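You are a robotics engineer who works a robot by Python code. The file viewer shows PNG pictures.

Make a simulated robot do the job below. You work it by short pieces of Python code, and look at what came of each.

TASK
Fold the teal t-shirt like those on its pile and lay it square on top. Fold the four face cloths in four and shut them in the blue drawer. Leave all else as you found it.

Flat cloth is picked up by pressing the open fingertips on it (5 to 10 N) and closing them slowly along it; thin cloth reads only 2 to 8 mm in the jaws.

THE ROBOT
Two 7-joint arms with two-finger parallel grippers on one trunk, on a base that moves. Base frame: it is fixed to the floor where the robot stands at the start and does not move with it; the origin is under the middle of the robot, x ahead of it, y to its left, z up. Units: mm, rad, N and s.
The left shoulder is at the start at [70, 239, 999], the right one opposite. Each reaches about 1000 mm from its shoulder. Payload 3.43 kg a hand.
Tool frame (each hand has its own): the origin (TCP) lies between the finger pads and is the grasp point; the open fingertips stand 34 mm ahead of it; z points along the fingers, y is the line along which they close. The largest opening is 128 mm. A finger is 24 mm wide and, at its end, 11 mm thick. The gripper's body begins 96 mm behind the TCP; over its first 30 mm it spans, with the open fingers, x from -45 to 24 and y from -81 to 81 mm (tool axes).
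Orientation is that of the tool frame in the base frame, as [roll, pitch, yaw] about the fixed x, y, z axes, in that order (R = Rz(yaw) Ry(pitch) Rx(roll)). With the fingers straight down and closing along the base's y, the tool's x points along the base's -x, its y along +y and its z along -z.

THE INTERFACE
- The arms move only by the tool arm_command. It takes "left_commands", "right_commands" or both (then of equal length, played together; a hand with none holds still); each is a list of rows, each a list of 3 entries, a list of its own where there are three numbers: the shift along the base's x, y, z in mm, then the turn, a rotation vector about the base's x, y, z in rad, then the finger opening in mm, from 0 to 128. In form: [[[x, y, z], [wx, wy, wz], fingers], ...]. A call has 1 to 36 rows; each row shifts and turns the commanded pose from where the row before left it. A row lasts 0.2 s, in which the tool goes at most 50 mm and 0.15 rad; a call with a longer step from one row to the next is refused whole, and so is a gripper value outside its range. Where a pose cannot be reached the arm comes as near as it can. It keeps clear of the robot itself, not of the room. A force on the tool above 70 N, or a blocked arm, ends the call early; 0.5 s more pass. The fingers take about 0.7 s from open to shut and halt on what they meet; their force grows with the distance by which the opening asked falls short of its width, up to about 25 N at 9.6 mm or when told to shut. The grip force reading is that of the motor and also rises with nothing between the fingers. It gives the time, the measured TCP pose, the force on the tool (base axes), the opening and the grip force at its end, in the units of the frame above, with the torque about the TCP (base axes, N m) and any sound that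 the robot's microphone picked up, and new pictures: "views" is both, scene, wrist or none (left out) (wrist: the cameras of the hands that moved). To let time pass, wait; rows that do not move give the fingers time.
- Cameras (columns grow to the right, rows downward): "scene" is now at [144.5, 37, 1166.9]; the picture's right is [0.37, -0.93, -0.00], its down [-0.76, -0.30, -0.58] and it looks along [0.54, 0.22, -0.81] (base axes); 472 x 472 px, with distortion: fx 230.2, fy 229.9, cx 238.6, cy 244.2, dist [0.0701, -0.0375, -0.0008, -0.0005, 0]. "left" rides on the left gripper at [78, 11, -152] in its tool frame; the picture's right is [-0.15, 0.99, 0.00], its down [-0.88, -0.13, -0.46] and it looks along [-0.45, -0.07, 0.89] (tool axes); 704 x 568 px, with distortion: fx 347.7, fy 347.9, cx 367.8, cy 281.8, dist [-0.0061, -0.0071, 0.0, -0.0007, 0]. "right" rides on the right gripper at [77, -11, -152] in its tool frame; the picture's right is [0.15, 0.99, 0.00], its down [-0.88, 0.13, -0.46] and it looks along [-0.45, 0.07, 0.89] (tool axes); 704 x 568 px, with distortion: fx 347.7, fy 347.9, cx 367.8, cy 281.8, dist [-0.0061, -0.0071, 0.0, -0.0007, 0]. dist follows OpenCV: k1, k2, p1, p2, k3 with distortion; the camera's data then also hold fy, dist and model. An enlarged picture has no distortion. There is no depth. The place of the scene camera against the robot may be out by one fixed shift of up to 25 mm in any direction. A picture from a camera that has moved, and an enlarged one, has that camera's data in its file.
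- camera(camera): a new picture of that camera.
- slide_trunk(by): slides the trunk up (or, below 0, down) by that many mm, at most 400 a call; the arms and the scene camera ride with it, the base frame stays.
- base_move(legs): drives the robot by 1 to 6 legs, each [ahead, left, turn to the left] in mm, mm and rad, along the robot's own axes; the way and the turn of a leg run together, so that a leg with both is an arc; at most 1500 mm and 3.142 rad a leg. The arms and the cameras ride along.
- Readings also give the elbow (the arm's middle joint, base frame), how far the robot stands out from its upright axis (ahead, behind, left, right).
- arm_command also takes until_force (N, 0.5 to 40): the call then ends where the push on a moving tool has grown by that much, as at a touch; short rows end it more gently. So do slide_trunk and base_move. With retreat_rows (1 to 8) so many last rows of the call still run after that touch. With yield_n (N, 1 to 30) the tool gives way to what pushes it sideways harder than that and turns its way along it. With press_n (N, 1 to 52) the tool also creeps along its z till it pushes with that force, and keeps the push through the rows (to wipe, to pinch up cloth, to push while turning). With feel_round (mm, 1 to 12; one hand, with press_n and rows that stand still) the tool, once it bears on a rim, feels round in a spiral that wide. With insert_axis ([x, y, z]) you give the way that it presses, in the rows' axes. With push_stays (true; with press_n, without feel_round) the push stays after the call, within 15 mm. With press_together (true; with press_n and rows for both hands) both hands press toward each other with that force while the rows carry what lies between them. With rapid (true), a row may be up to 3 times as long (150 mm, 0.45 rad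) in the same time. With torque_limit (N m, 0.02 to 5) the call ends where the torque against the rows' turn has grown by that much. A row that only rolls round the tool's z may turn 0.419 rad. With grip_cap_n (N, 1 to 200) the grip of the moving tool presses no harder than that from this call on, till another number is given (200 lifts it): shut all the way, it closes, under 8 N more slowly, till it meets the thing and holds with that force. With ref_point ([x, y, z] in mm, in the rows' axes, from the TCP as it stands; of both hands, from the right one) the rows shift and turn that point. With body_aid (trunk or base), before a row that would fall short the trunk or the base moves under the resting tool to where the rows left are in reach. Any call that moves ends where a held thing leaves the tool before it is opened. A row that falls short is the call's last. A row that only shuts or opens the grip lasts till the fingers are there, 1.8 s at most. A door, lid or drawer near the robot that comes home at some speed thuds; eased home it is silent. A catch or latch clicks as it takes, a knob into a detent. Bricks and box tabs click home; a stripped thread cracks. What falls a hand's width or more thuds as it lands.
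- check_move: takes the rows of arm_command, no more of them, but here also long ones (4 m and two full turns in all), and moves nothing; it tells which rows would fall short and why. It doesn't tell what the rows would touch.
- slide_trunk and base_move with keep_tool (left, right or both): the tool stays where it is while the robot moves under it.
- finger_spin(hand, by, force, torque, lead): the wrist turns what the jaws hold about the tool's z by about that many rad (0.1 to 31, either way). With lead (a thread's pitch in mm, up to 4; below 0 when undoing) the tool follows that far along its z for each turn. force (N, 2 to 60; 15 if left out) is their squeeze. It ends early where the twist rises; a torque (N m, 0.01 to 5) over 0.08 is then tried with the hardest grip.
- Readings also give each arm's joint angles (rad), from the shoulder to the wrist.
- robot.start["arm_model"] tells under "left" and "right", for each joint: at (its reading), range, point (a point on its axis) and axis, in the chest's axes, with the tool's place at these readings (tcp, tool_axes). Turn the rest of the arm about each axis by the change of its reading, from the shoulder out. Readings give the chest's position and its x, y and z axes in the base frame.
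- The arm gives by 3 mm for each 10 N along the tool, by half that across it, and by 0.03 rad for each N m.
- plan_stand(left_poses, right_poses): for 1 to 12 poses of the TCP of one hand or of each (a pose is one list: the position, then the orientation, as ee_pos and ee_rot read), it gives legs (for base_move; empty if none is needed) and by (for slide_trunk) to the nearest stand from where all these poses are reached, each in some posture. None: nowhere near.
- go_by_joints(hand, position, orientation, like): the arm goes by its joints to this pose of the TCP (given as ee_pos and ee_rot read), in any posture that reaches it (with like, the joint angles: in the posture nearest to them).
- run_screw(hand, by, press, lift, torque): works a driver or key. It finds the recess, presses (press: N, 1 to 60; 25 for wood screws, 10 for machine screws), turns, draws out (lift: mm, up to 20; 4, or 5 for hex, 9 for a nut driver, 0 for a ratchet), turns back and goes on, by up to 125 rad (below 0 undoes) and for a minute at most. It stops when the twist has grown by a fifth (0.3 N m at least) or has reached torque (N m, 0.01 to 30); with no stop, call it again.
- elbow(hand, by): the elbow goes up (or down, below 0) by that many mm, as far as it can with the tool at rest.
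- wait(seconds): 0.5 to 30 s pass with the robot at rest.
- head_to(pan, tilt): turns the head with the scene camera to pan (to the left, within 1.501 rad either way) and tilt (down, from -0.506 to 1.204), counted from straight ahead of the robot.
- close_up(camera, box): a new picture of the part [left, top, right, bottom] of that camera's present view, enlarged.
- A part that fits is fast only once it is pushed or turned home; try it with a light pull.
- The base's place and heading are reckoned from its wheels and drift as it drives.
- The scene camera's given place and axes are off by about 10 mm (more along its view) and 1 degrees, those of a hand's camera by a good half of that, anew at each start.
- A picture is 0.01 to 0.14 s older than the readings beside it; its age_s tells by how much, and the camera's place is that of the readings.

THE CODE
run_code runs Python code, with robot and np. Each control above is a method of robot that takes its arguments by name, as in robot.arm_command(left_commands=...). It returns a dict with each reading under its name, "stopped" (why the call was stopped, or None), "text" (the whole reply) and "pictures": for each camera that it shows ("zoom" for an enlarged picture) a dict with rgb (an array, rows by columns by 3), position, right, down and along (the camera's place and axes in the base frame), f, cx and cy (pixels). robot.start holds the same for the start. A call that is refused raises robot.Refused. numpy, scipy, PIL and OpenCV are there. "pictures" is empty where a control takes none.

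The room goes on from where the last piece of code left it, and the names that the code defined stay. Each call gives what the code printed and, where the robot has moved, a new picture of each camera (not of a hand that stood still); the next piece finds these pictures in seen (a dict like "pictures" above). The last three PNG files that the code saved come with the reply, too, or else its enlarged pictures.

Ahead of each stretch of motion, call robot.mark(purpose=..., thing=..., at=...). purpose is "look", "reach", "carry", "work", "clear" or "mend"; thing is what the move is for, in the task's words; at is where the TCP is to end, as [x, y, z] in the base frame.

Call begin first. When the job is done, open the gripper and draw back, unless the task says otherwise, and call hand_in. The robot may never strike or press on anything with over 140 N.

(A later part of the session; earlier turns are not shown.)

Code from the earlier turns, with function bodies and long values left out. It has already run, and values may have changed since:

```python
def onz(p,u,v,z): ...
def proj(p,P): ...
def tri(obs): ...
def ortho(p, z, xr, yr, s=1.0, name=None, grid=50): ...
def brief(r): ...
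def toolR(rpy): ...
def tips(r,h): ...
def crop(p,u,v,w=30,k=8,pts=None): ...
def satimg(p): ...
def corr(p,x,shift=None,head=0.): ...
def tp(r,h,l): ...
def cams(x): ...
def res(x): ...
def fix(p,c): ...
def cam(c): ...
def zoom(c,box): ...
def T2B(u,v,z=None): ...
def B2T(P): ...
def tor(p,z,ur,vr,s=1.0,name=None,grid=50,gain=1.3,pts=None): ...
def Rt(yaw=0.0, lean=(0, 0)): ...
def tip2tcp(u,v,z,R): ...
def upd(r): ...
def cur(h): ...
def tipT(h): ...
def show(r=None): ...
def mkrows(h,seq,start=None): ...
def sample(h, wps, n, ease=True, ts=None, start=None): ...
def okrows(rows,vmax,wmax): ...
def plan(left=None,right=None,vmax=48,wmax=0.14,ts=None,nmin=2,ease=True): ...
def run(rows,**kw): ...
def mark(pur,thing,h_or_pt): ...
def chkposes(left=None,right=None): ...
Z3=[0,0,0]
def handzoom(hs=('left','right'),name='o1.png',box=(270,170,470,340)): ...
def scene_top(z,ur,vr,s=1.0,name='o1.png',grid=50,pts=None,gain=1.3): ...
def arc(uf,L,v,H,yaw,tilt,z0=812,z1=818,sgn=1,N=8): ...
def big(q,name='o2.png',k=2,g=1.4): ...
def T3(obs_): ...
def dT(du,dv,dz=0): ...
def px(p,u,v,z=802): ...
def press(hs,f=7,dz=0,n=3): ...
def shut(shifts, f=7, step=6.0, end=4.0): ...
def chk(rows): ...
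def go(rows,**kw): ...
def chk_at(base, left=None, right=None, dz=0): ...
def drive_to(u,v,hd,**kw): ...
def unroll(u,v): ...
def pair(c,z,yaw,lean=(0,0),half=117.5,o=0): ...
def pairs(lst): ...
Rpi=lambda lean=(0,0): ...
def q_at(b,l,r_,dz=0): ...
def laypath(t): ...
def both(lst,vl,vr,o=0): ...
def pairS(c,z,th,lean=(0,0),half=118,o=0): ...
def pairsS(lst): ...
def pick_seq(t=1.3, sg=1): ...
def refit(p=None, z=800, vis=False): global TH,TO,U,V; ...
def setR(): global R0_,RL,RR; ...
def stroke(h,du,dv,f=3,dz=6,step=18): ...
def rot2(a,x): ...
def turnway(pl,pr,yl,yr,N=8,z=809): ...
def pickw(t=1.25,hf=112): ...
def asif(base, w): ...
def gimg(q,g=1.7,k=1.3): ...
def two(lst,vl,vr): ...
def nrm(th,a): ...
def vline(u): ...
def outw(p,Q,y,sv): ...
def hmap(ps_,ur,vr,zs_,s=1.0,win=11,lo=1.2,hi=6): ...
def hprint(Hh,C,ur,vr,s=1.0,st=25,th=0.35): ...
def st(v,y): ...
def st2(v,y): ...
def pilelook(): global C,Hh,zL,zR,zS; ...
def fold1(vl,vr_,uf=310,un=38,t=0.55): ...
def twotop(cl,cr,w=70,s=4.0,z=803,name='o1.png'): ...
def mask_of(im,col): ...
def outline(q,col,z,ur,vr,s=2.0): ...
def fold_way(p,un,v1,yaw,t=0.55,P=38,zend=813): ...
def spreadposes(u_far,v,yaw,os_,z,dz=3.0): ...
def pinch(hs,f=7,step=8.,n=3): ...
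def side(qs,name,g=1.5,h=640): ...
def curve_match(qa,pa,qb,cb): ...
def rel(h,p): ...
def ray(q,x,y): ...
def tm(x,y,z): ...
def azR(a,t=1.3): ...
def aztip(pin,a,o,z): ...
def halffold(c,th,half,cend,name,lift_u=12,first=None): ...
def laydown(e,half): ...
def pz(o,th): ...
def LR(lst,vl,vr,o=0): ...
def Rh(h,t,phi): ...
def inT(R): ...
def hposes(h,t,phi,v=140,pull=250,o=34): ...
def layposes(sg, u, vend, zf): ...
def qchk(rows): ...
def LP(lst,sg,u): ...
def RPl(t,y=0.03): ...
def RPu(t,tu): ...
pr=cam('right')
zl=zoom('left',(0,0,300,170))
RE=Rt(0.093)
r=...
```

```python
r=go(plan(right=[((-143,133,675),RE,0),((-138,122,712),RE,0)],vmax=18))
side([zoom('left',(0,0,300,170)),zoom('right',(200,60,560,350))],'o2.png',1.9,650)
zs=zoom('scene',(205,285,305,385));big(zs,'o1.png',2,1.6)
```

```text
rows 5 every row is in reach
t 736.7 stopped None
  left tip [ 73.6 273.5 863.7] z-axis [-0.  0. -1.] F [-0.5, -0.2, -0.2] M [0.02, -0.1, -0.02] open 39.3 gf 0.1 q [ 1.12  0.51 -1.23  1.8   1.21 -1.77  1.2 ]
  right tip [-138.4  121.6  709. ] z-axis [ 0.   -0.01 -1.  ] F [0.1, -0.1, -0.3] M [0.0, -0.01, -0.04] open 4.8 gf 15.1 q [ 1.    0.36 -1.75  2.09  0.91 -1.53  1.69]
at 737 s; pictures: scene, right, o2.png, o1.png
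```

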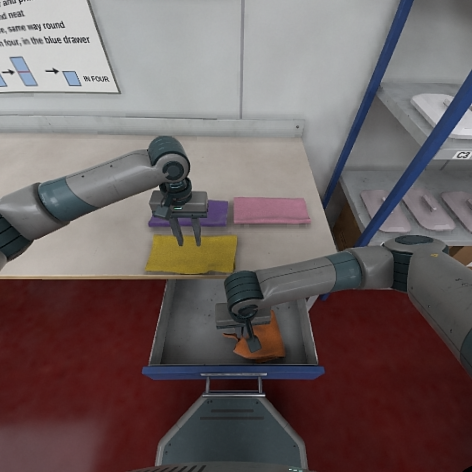

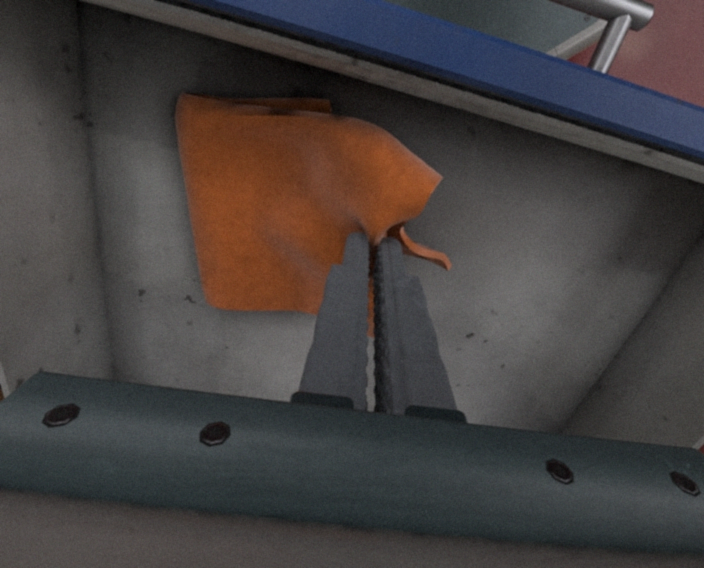

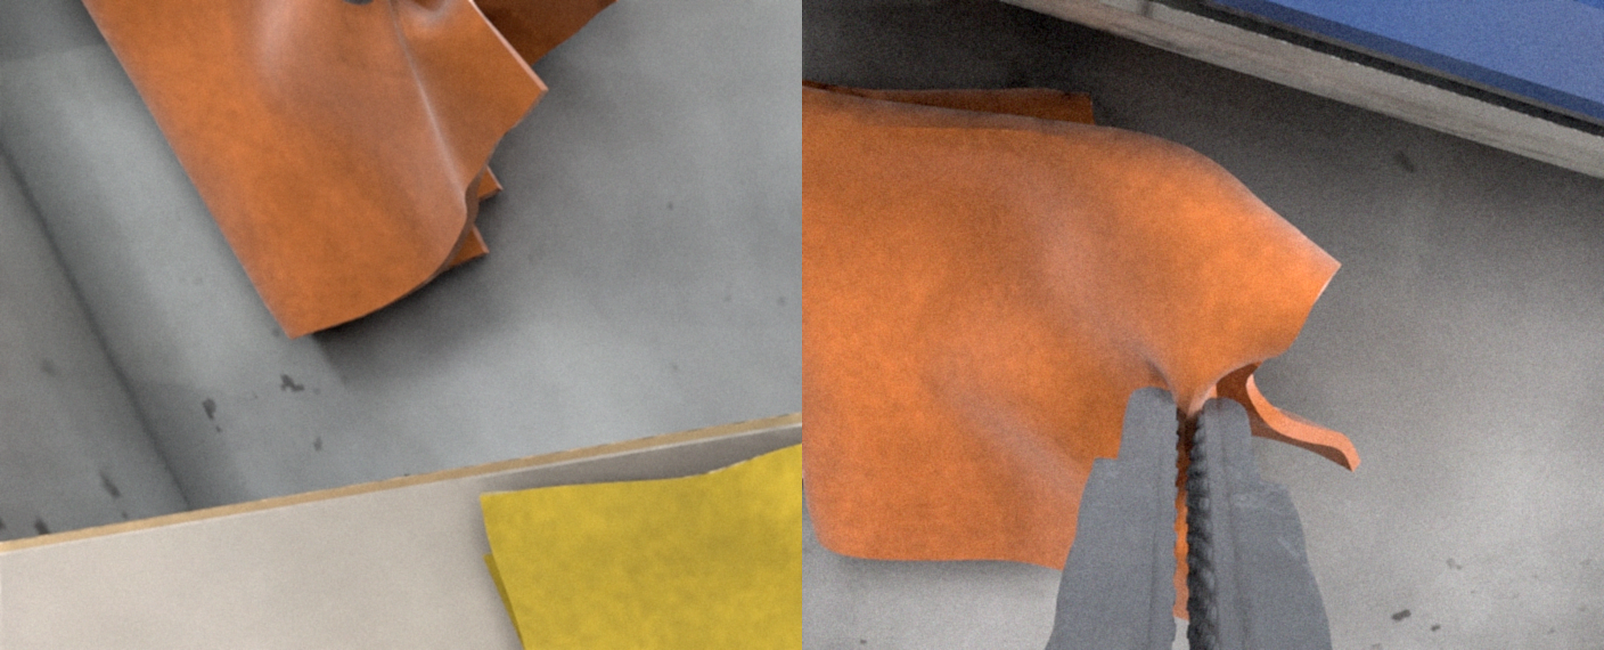

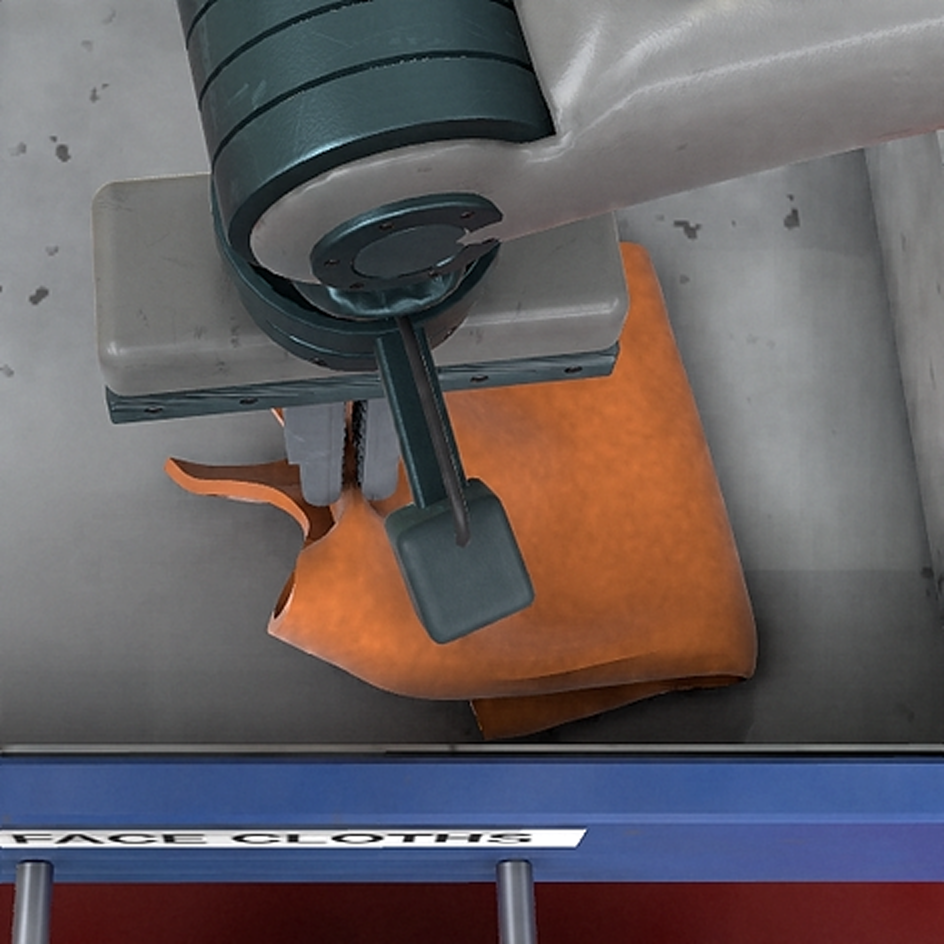

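```python
pr=cam('right');pl=cam('left')
print(T3([(zs,168/2,460/2),(pr,450,268)]),T3([(zs,268/2,630/2),(pr,442,178)]))
print('top far corner',T3([(pl,547*300/802,88*300/802-36),(pr,372,335)]))
zl=zoom('left',(60,0,300,140));big(zl,'o1.png',1.6,1.9)
```

```text
(array([-128.5,  178.1,  674.7]), [0.1, 0.1]) (array([-186.9,  145.2,  708.5]), [0.4, 0.4])
top far corner (array([-97.2, 149.9, 709.9]), [17.1, 17.1])
at 737 s; pictures: o1.png
```

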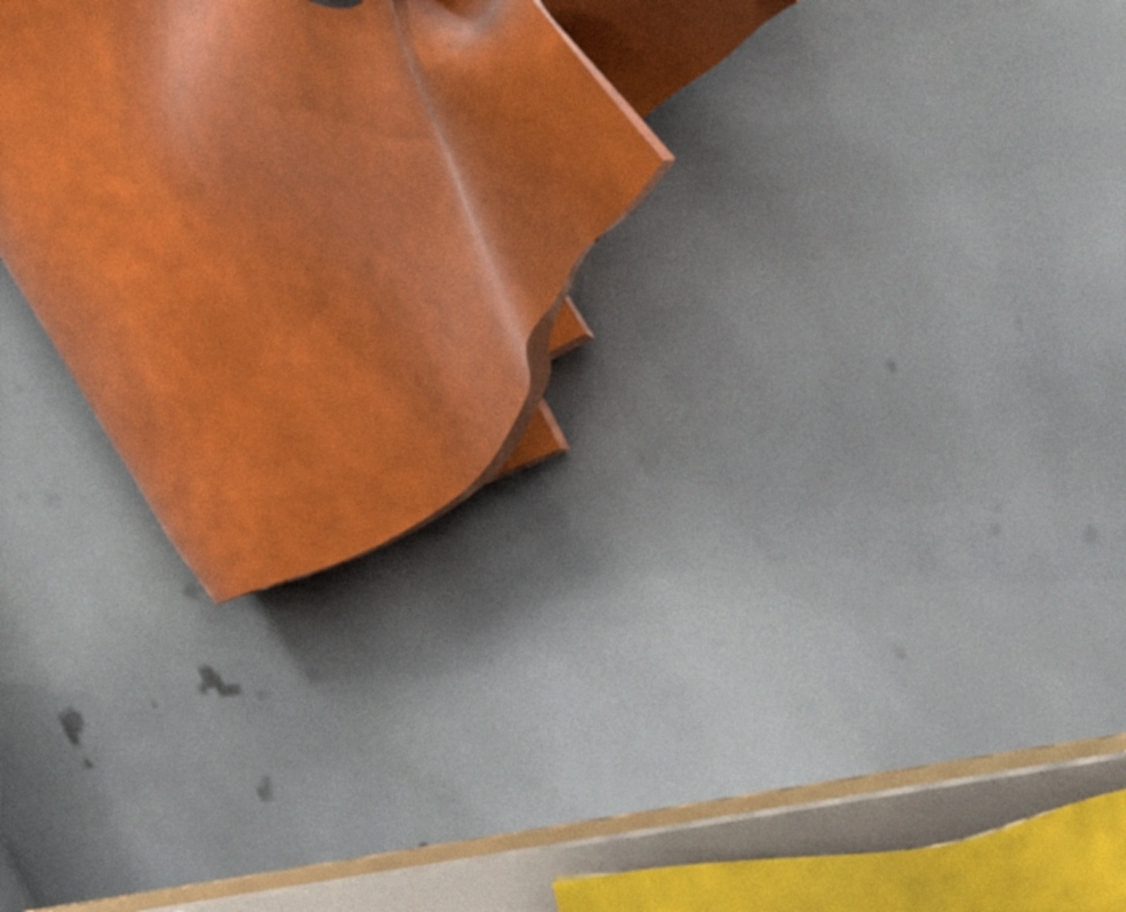

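```python
r=go(plan(right=[((-120,130,702),RE,0),((-126,138,686),RE,0),((-142,142,670),RE,0)],vmax=14))
side([zoom('left',(0,0,300,170)),zoom('right',(200,60,560,350))],'o1.png',1.9,650)
r=go({'right':[[dT(0,0,0),Z3,16],[dT(0,0,3),Z3,32],[dT(0,0,18),Z3,44]]})
pr=cam('right');tor(pr,652,(-215,-15),(-70,210),4.0,'o3.png',10,1.7)
side([zoom('left',(0,0,300,170)),zoom('right',(200,60,560,350))],'o2.png',1.9,650)
```

```text
rows 6 every row is in reach
t 738.8 stopped None
  left tip [ 73.7 273.5 863.6] z-axis [-0.  0. -1.] F [-0.3, 0.1, 0.0] M [-0.02, -0.05, -0.01] open 39.3 gf 0.1 q [ 1.12  0.51 -1.23  1.8   1.21 -1.77  1.2 ]
  right tip [-141.9  141.7  669.8] z-axis [-0.  0. -1.] F [0.7, 0.1, 0.3] M [-0.06, 0.09, -0.01] open 4.8 gf 14.9 q [ 0.94  0.31 -1.78  1.99  0.86 -1.48  1.68]
rows 3 every row is in reach
t 743.0 stopped None
  left tip [ 73.6 273.6 863.6] z-axis [-0.  0. -1.] F [-0.3, -0.3, 0.0] M [0.03, -0.06, -0.02] open 39.3 gf 0.0 q [ 1.12  0.51 -1.23  1.8   1.21 -1.77  1.2 ]
  right tip [-142.1  141.8  690.2] z-axis [-0.  0. -1.] F [-0.3, -0.3, -0.3] M [0.02, -0.09, -0.05] open 43.9 gf 0.1 q [ 0.96  0.32 -1.76  2.03  0.88 -1.51  1.69]
at 743 s; pictures: scene, right, o1.png, o3.png, o2.png
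```

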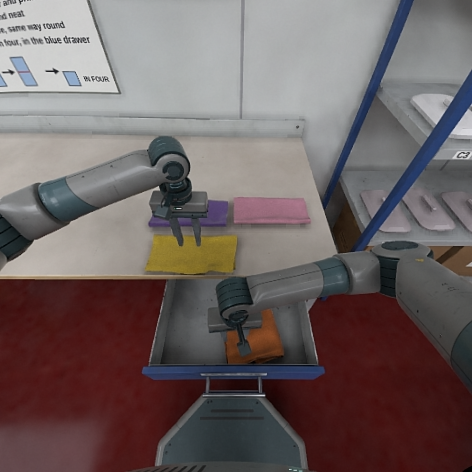

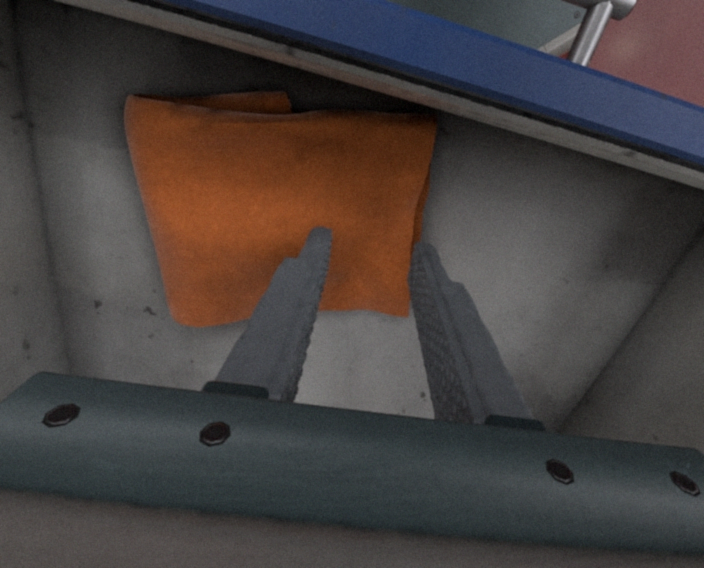

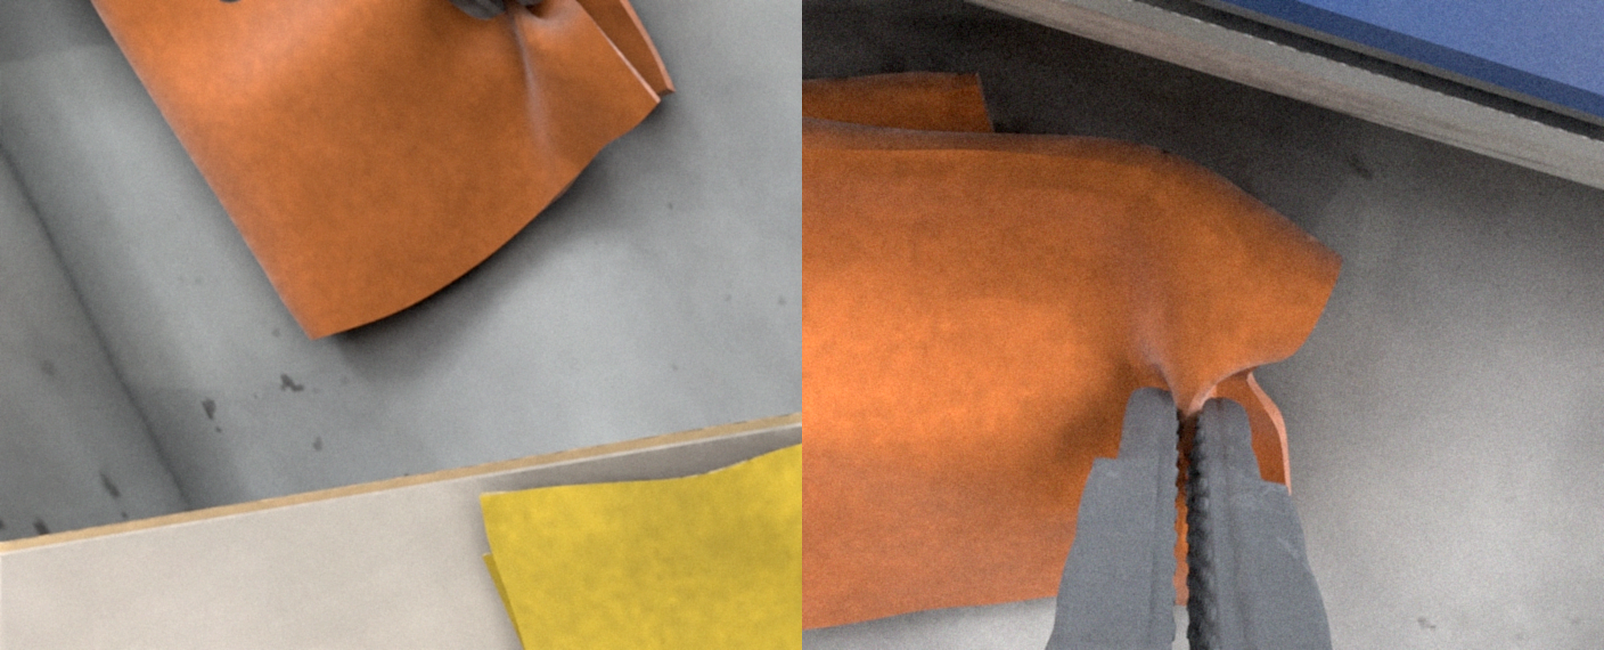

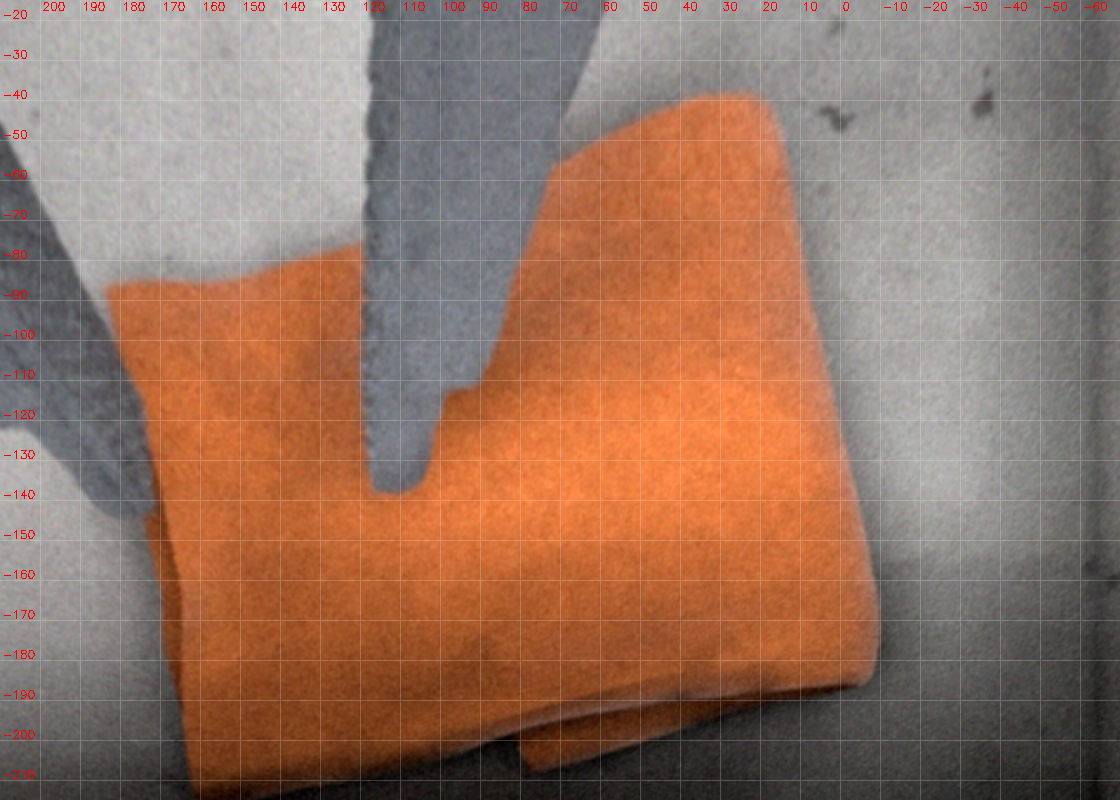

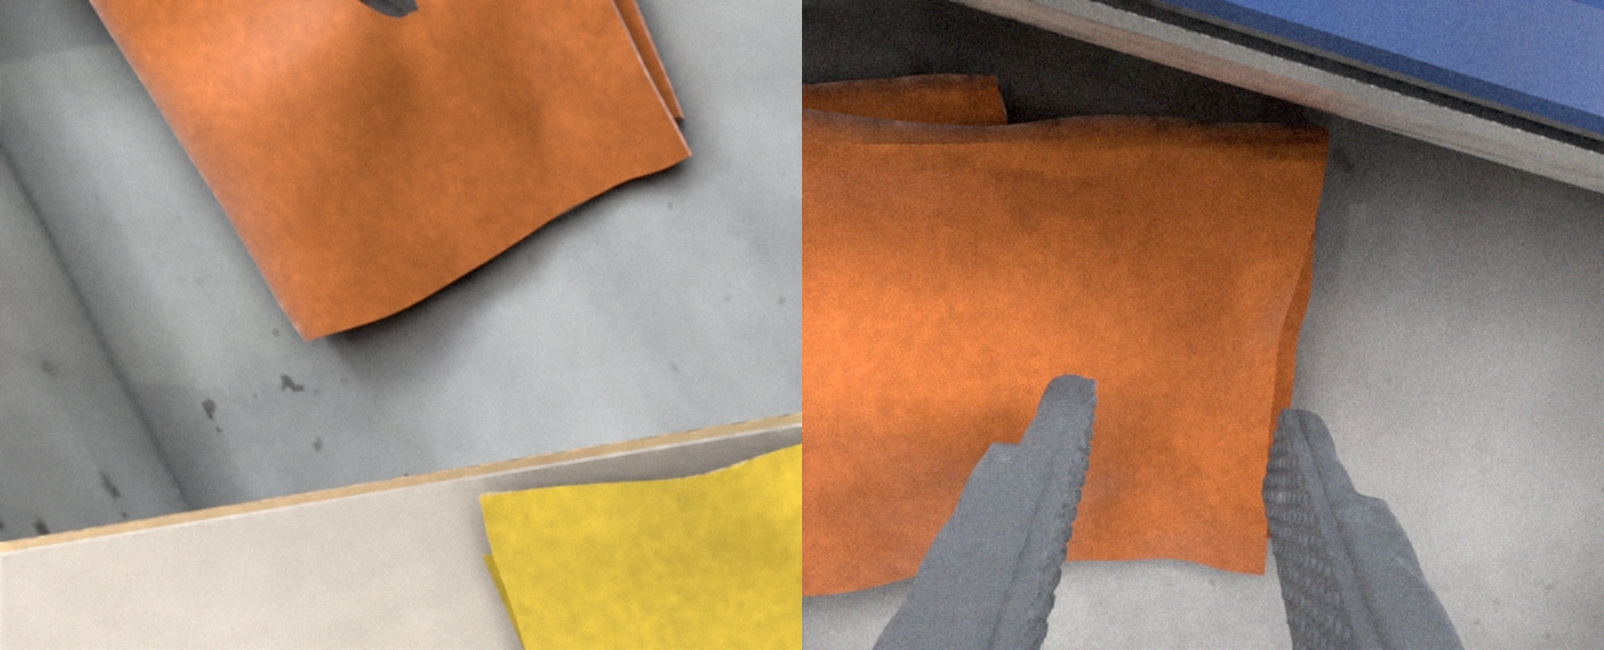

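```python
RE=Rt(0.165)
r=go(plan(right=[((-146,135.5,675),RE,46),((-146,135.5,655),RE,46)],vmax=22))
r=press(['right'],8)
print(tipT('right'))
if tipT('right')[2]<655.5:
    r=run({'right':[[Z3,Z3,float(o)] for o in (38,31,23,15,8,0,0)]},press_n=8)
side([zoom('left',(0,0,300,170)),zoom('right',(200,60,560,350))],'o2.png',1.9,650)
```

```text
rows 2 every row is in reach
t 744.2 stopped None
  left tip [ 73.6 273.6 863.6] z-axis [-0.  0. -1.] F [-0.6, -0.1, 0.1] M [0.01, -0.11, -0.02] open 39.3 gf 0.1 q [ 1.12  0.51 -1.23  1.8   1.21 -1.77  1.2 ]
  right tip [-145.5  135.6  656.3] z-axis [ 0. -0. -1.] F [0.0, -0.1, 1.9] M [-0.02, -0.09, -0.01] open 43.9 gf 0.6 q [ 0.94  0.32 -1.82  1.97  0.83 -1.45  1.62]
t 745.8 stopped None
  left tip [ 73.5 273.5 863.7] z-axis [-0.  0. -1.] F [-0.3, 0.1, 0.0] M [-0.03, -0.06, -0.01] open 39.3 gf 0.1 q [ 1.12  0.51 -1.23  1.8   1.21 -1.77  1.2 ]
  right tip [-146.   135.6  652.9] z-axis [ 0. -0. -1.] F [-0.2, 0.6, 4.9] M [-0.16, -0.02, -0.04] open 43.9 gf 0.4 q [ 0.93  0.32 -1.82  1.96  0.83 -1.44  1.61]
t 746.9 stopped None
  left tip [ 73.5 273.5 863.7] z-axis [-0.  0. -1.] F [-0.7, 0.1, 0.3] M [-0.04, -0.14, -0.02] open 39.3 gf 0.0 q [ 1.12  0.51 -1.23  1.8   1.21 -1.77  1.2 ]
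  right tip [-145.9  135.4  652.2] z-axis [ 0.01  0.   -1.  ] F [0.2, 0.0, 7.1] M [-0.14, -0.12, -0.04] open 43.9 gf 0.6 q [ 0.93  0.32 -1.82  1.96  0.82 -1.44  1.61]
[-145.918  135.428  652.2  ]
t 749.8 stopped None
  left tip [ 73.5 273.6 863.8] z-axis [-0.  0. -1.] F [-0.7, 0.2, -0.1] M [-0.04, -0.12, -0.02] open 39.3 gf 0.1 q [ 1.12  0.51 -1.23  1.8   1.21 -1.77  1.2 ]
  right tip [-146.1  135.6  651.4] z-axis [ 0.01  0.   -1.  ] F [0.1, -0.2, 7.6] M [-0.11, -0.07, -0.04] open 10.9 gf 23.5 q [ 0.93  0.32 -1.82  1.96  0.82 -1.44  1.61]
at 750 s; pictures: scene, right, o2.png
```

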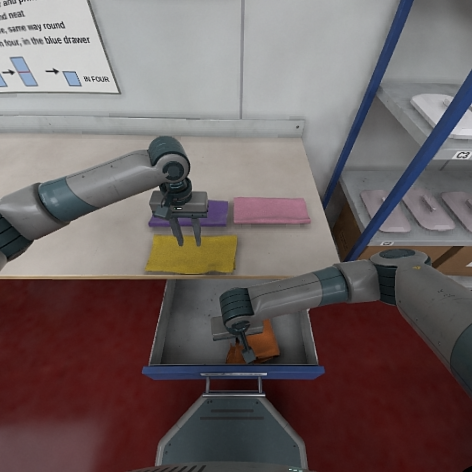

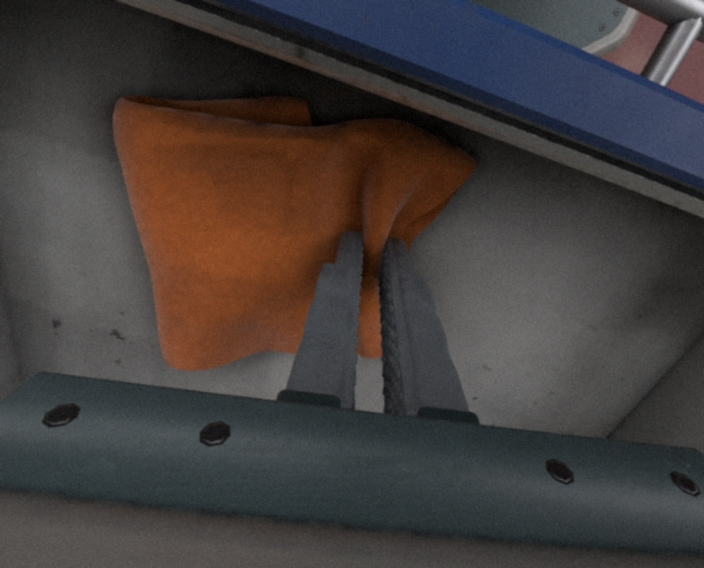

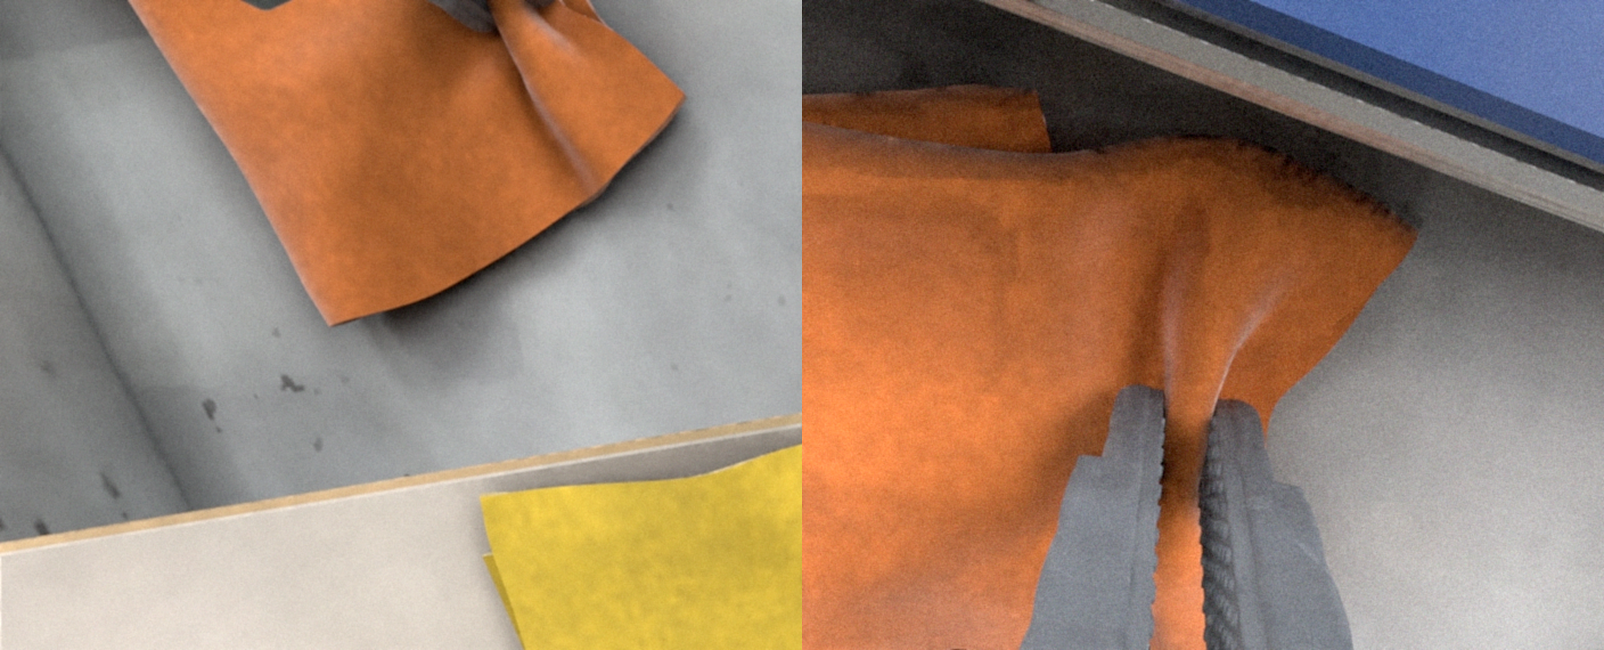

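```python
def RV(t,y=0.): return Rt(y,(0,t))
r=go(plan(right=[((-140,141,660),RV(0,0.12),0),((-120,160,664),RV(0,0.02),0),((-118,150,705),RV(0.15),0),((-118,110,745),RV(0.3),0),((-118,65,758),RV(0.35),0)],vmax=22))
q=scene_top(652,(-215,-15),(-70,190),4.0,'o3.png',10,gain=1.7)
side([zoom('left',(0,0,300,170)),zoom('right',(200,60,560,350))],'o2.png',1.9,650)
```

```text
rows 12 every row is in reach
t 752.7 stopped None
  left tip [ 73.5 272.8 863.9] z-axis [-0.    0.01 -1.  ] F [-0.2, -0.3, 0.3] M [0.04, -0.04, -0.01] open 39.3 gf 0.1 q [ 1.12  0.51 -1.23  1.8   1.21 -1.77  1.2 ]
  right tip [-117.5   64.8  755.9] z-axis [-0.01  0.34 -0.94] F [0.6, 1.4, 0.5] M [-0.32, 0.04, 0.06] open 10.5 gf 21.8 q [ 0.97  0.76 -1.61  2.24  0.97 -1.15  1.5 ]
at 753 s; pictures: scene, right, o3.png, o2.png
```

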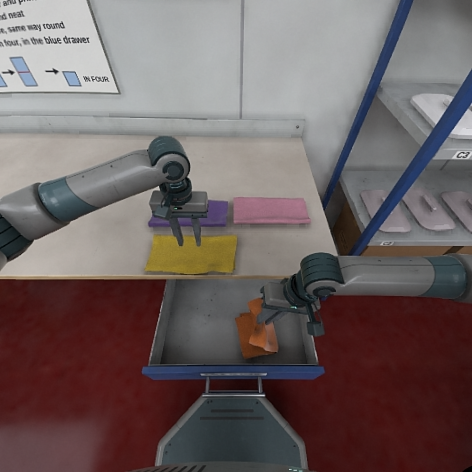

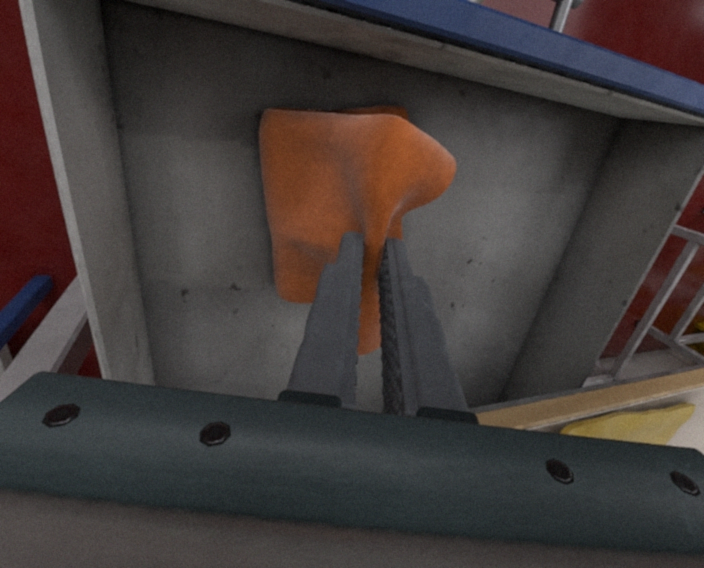

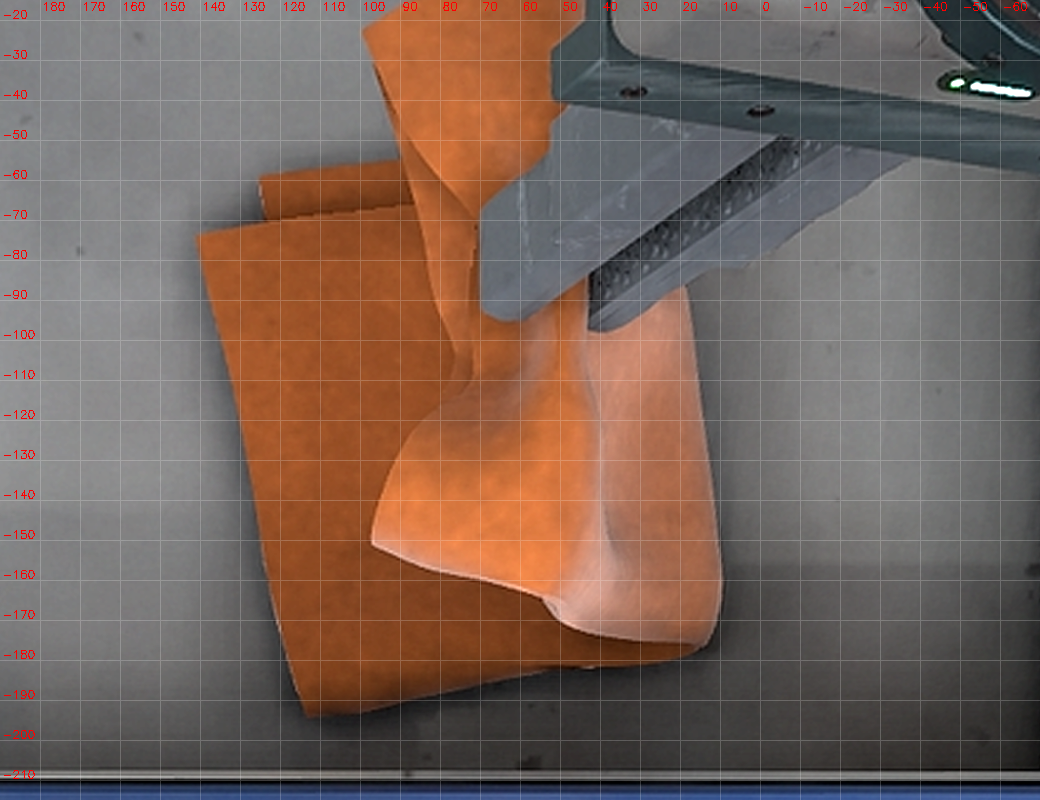

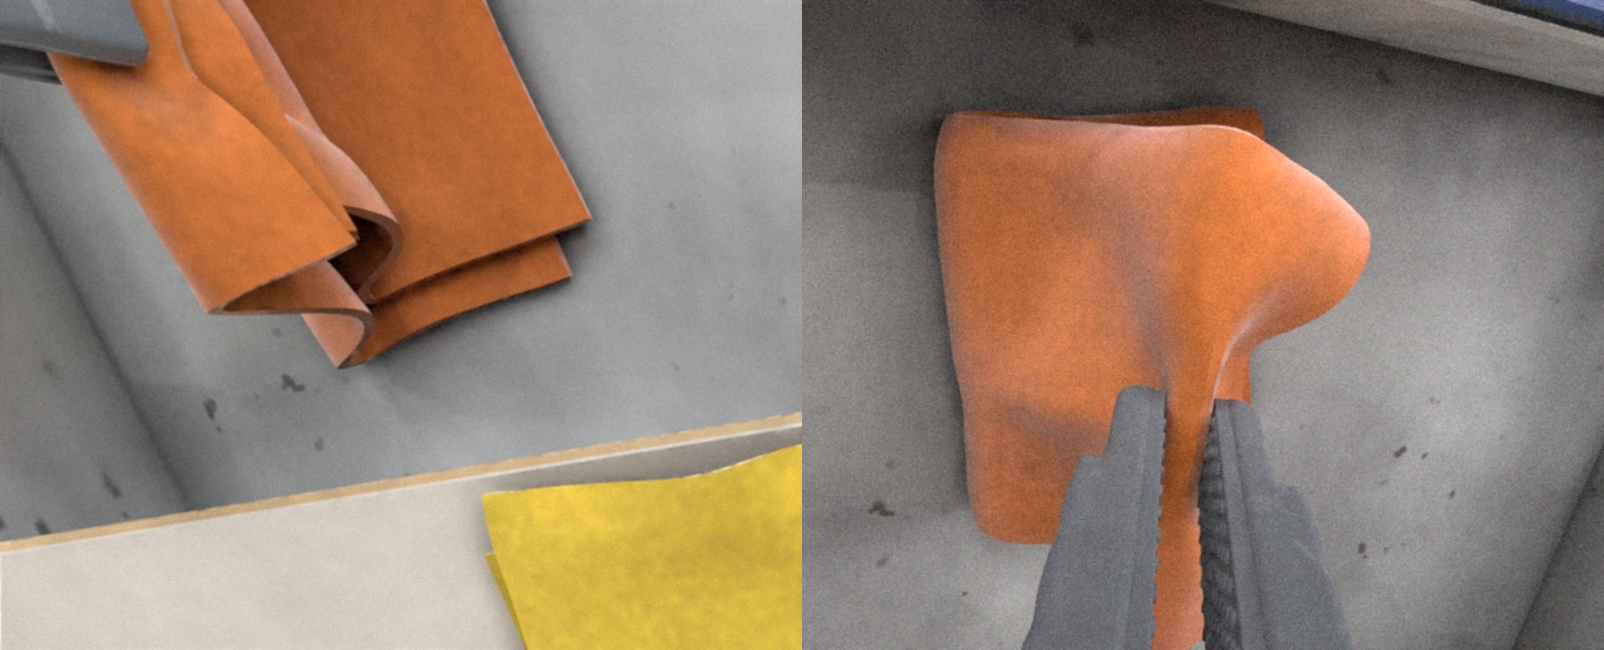

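```python
r=go(plan(right=[((-112,30,758),RV(0.35,0.1),0),((-105,2,742),RV(0.35,0.2),0)],vmax=18))
q=scene_top(652,(-215,-15),(-70,190),4.0,'o3.png',10,gain=1.7)
side([zoom('left',(0,0,300,170)),zoom('right',(200,60,560,350))],'o2.png',1.9,650)
```

```text
rows 5 every row is in reach
t 754.3 stopped None
  left tip [ 73.6 272.7 863.8] z-axis [-0.    0.01 -1.  ] F [-0.5, -0.4, 0.2] M [0.07, -0.1, -0.01] open 39.3 gf 0.2 q [ 1.12  0.51 -1.23  1.8   1.21 -1.77  1.2 ]
  right tip [-105.1    1.   741.5] z-axis [ 0.01  0.34 -0.94] F [0.1, 1.7, 0.2] M [-0.33, -0.02, 0.0] open 10.5 gf 22.2 q [ 0.99  0.91 -1.65  2.21  1.02 -1.03  1.15]
at 754 s; pictures: scene, right, o3.png, o2.png
```

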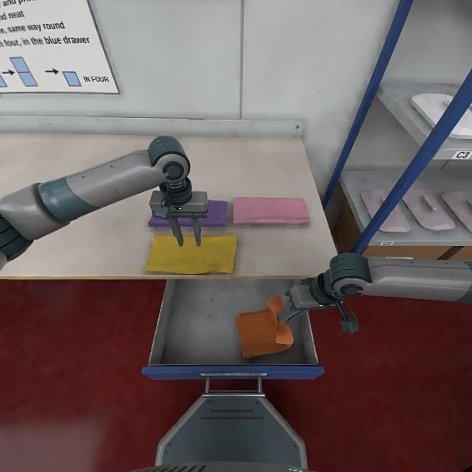

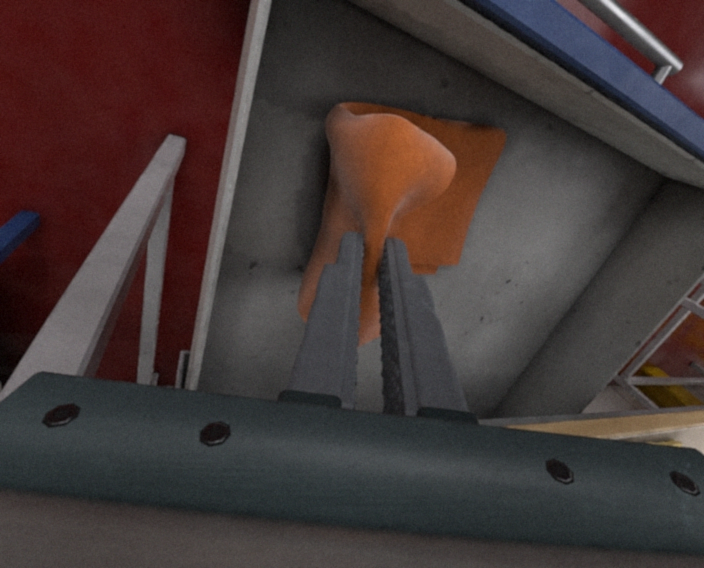

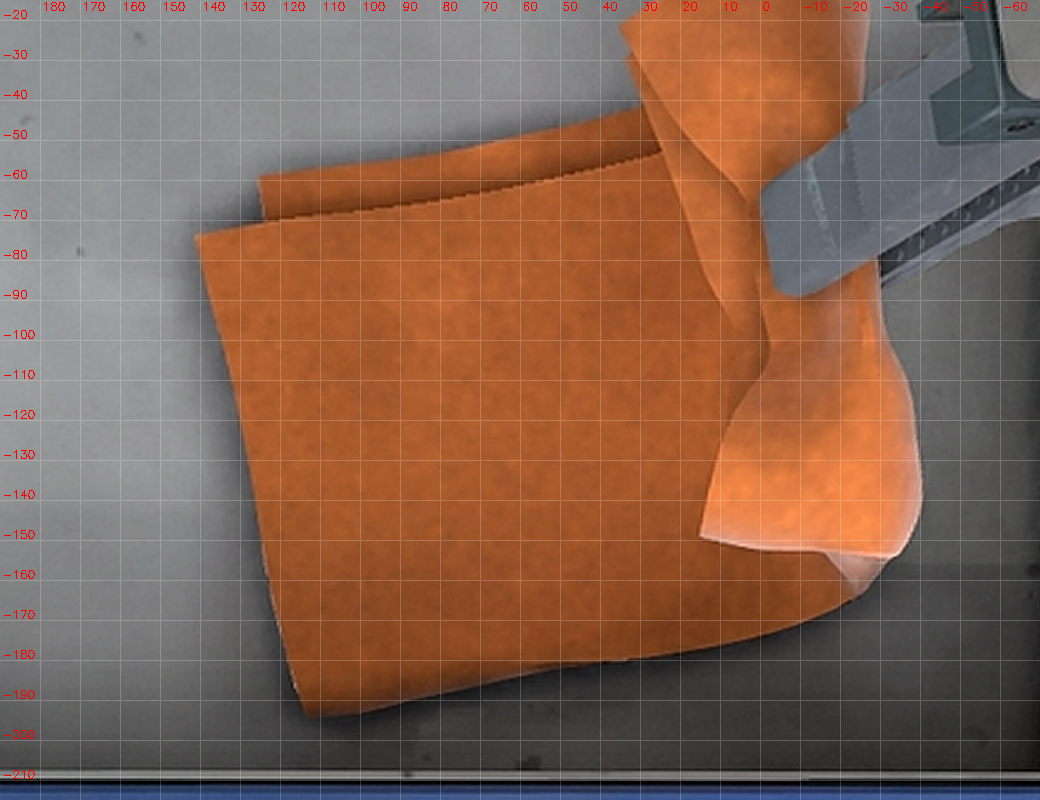

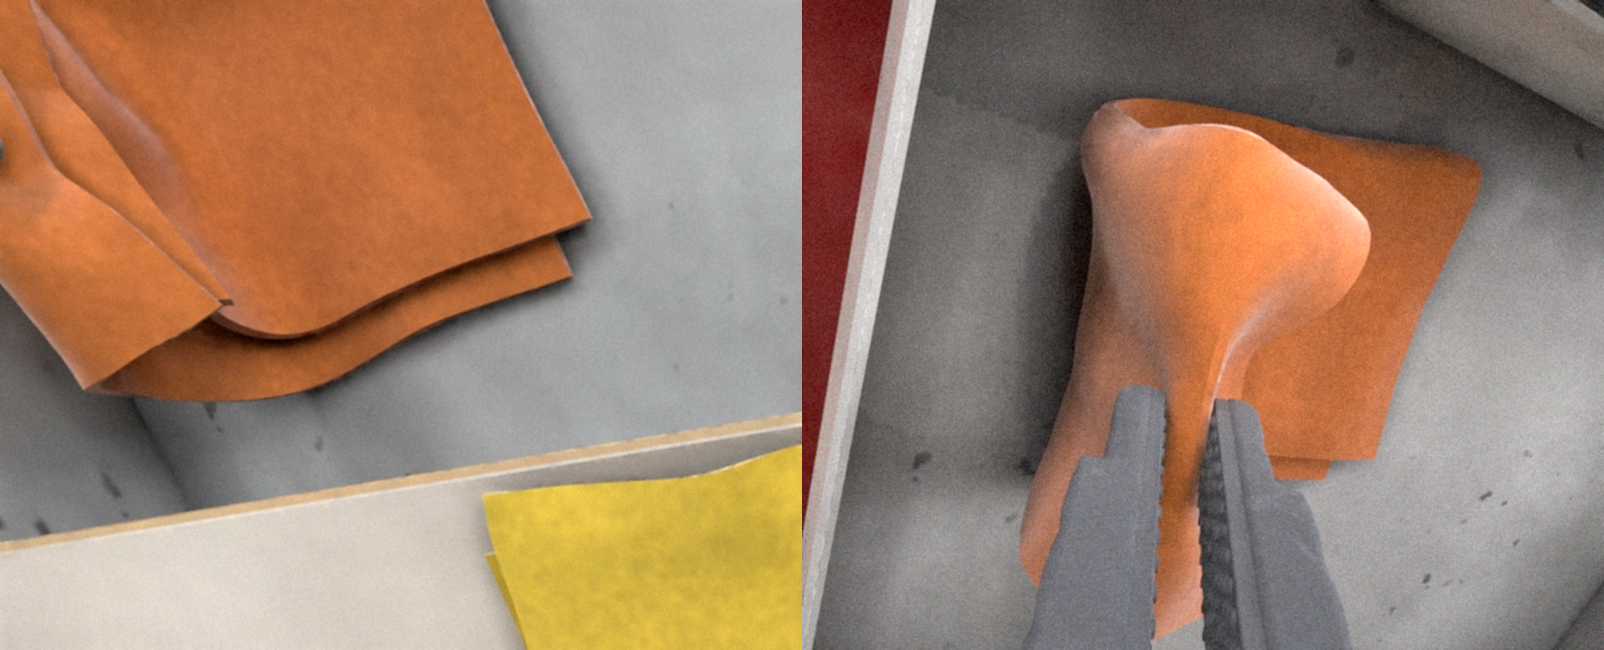

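```python
r=go(plan(right=[((-110,32,726),RV(0.35,0.21),0),((-118,66,704),RV(0.33,0.21),0),((-123,87,684),RV(0.28,0.21),0)],vmax=18))
q=scene_top(660,(-215,-15),(-70,190),4.0,'o3.png',10,gain=1.7)
side([zoom('left',(0,0,300,170)),zoom('right',(200,60,560,350))],'o2.png',1.9,650)
```

```text
rows 8 every row is in reach
t 756.5 stopped None
  left tip [ 73.6 273.1 863.7] z-axis [-0.    0.01 -1.  ] F [-0.5, -0.3, 0.1] M [0.03, -0.08, -0.01] open 39.3 gf 0.0 q [ 1.12  0.51 -1.23  1.8   1.21 -1.77  1.2 ]
  right tip [-123.3   87.7  684.2] z-axis [-0.01  0.28 -0.96] F [0.7, 1.0, 1.0] M [-0.22, 0.07, 0.03] open 10.5 gf 22.4 q [ 0.9   0.64 -1.69  2.1   0.84 -1.14  1.33]
at 757 s; pictures: scene, right, o3.png, o2.png
```

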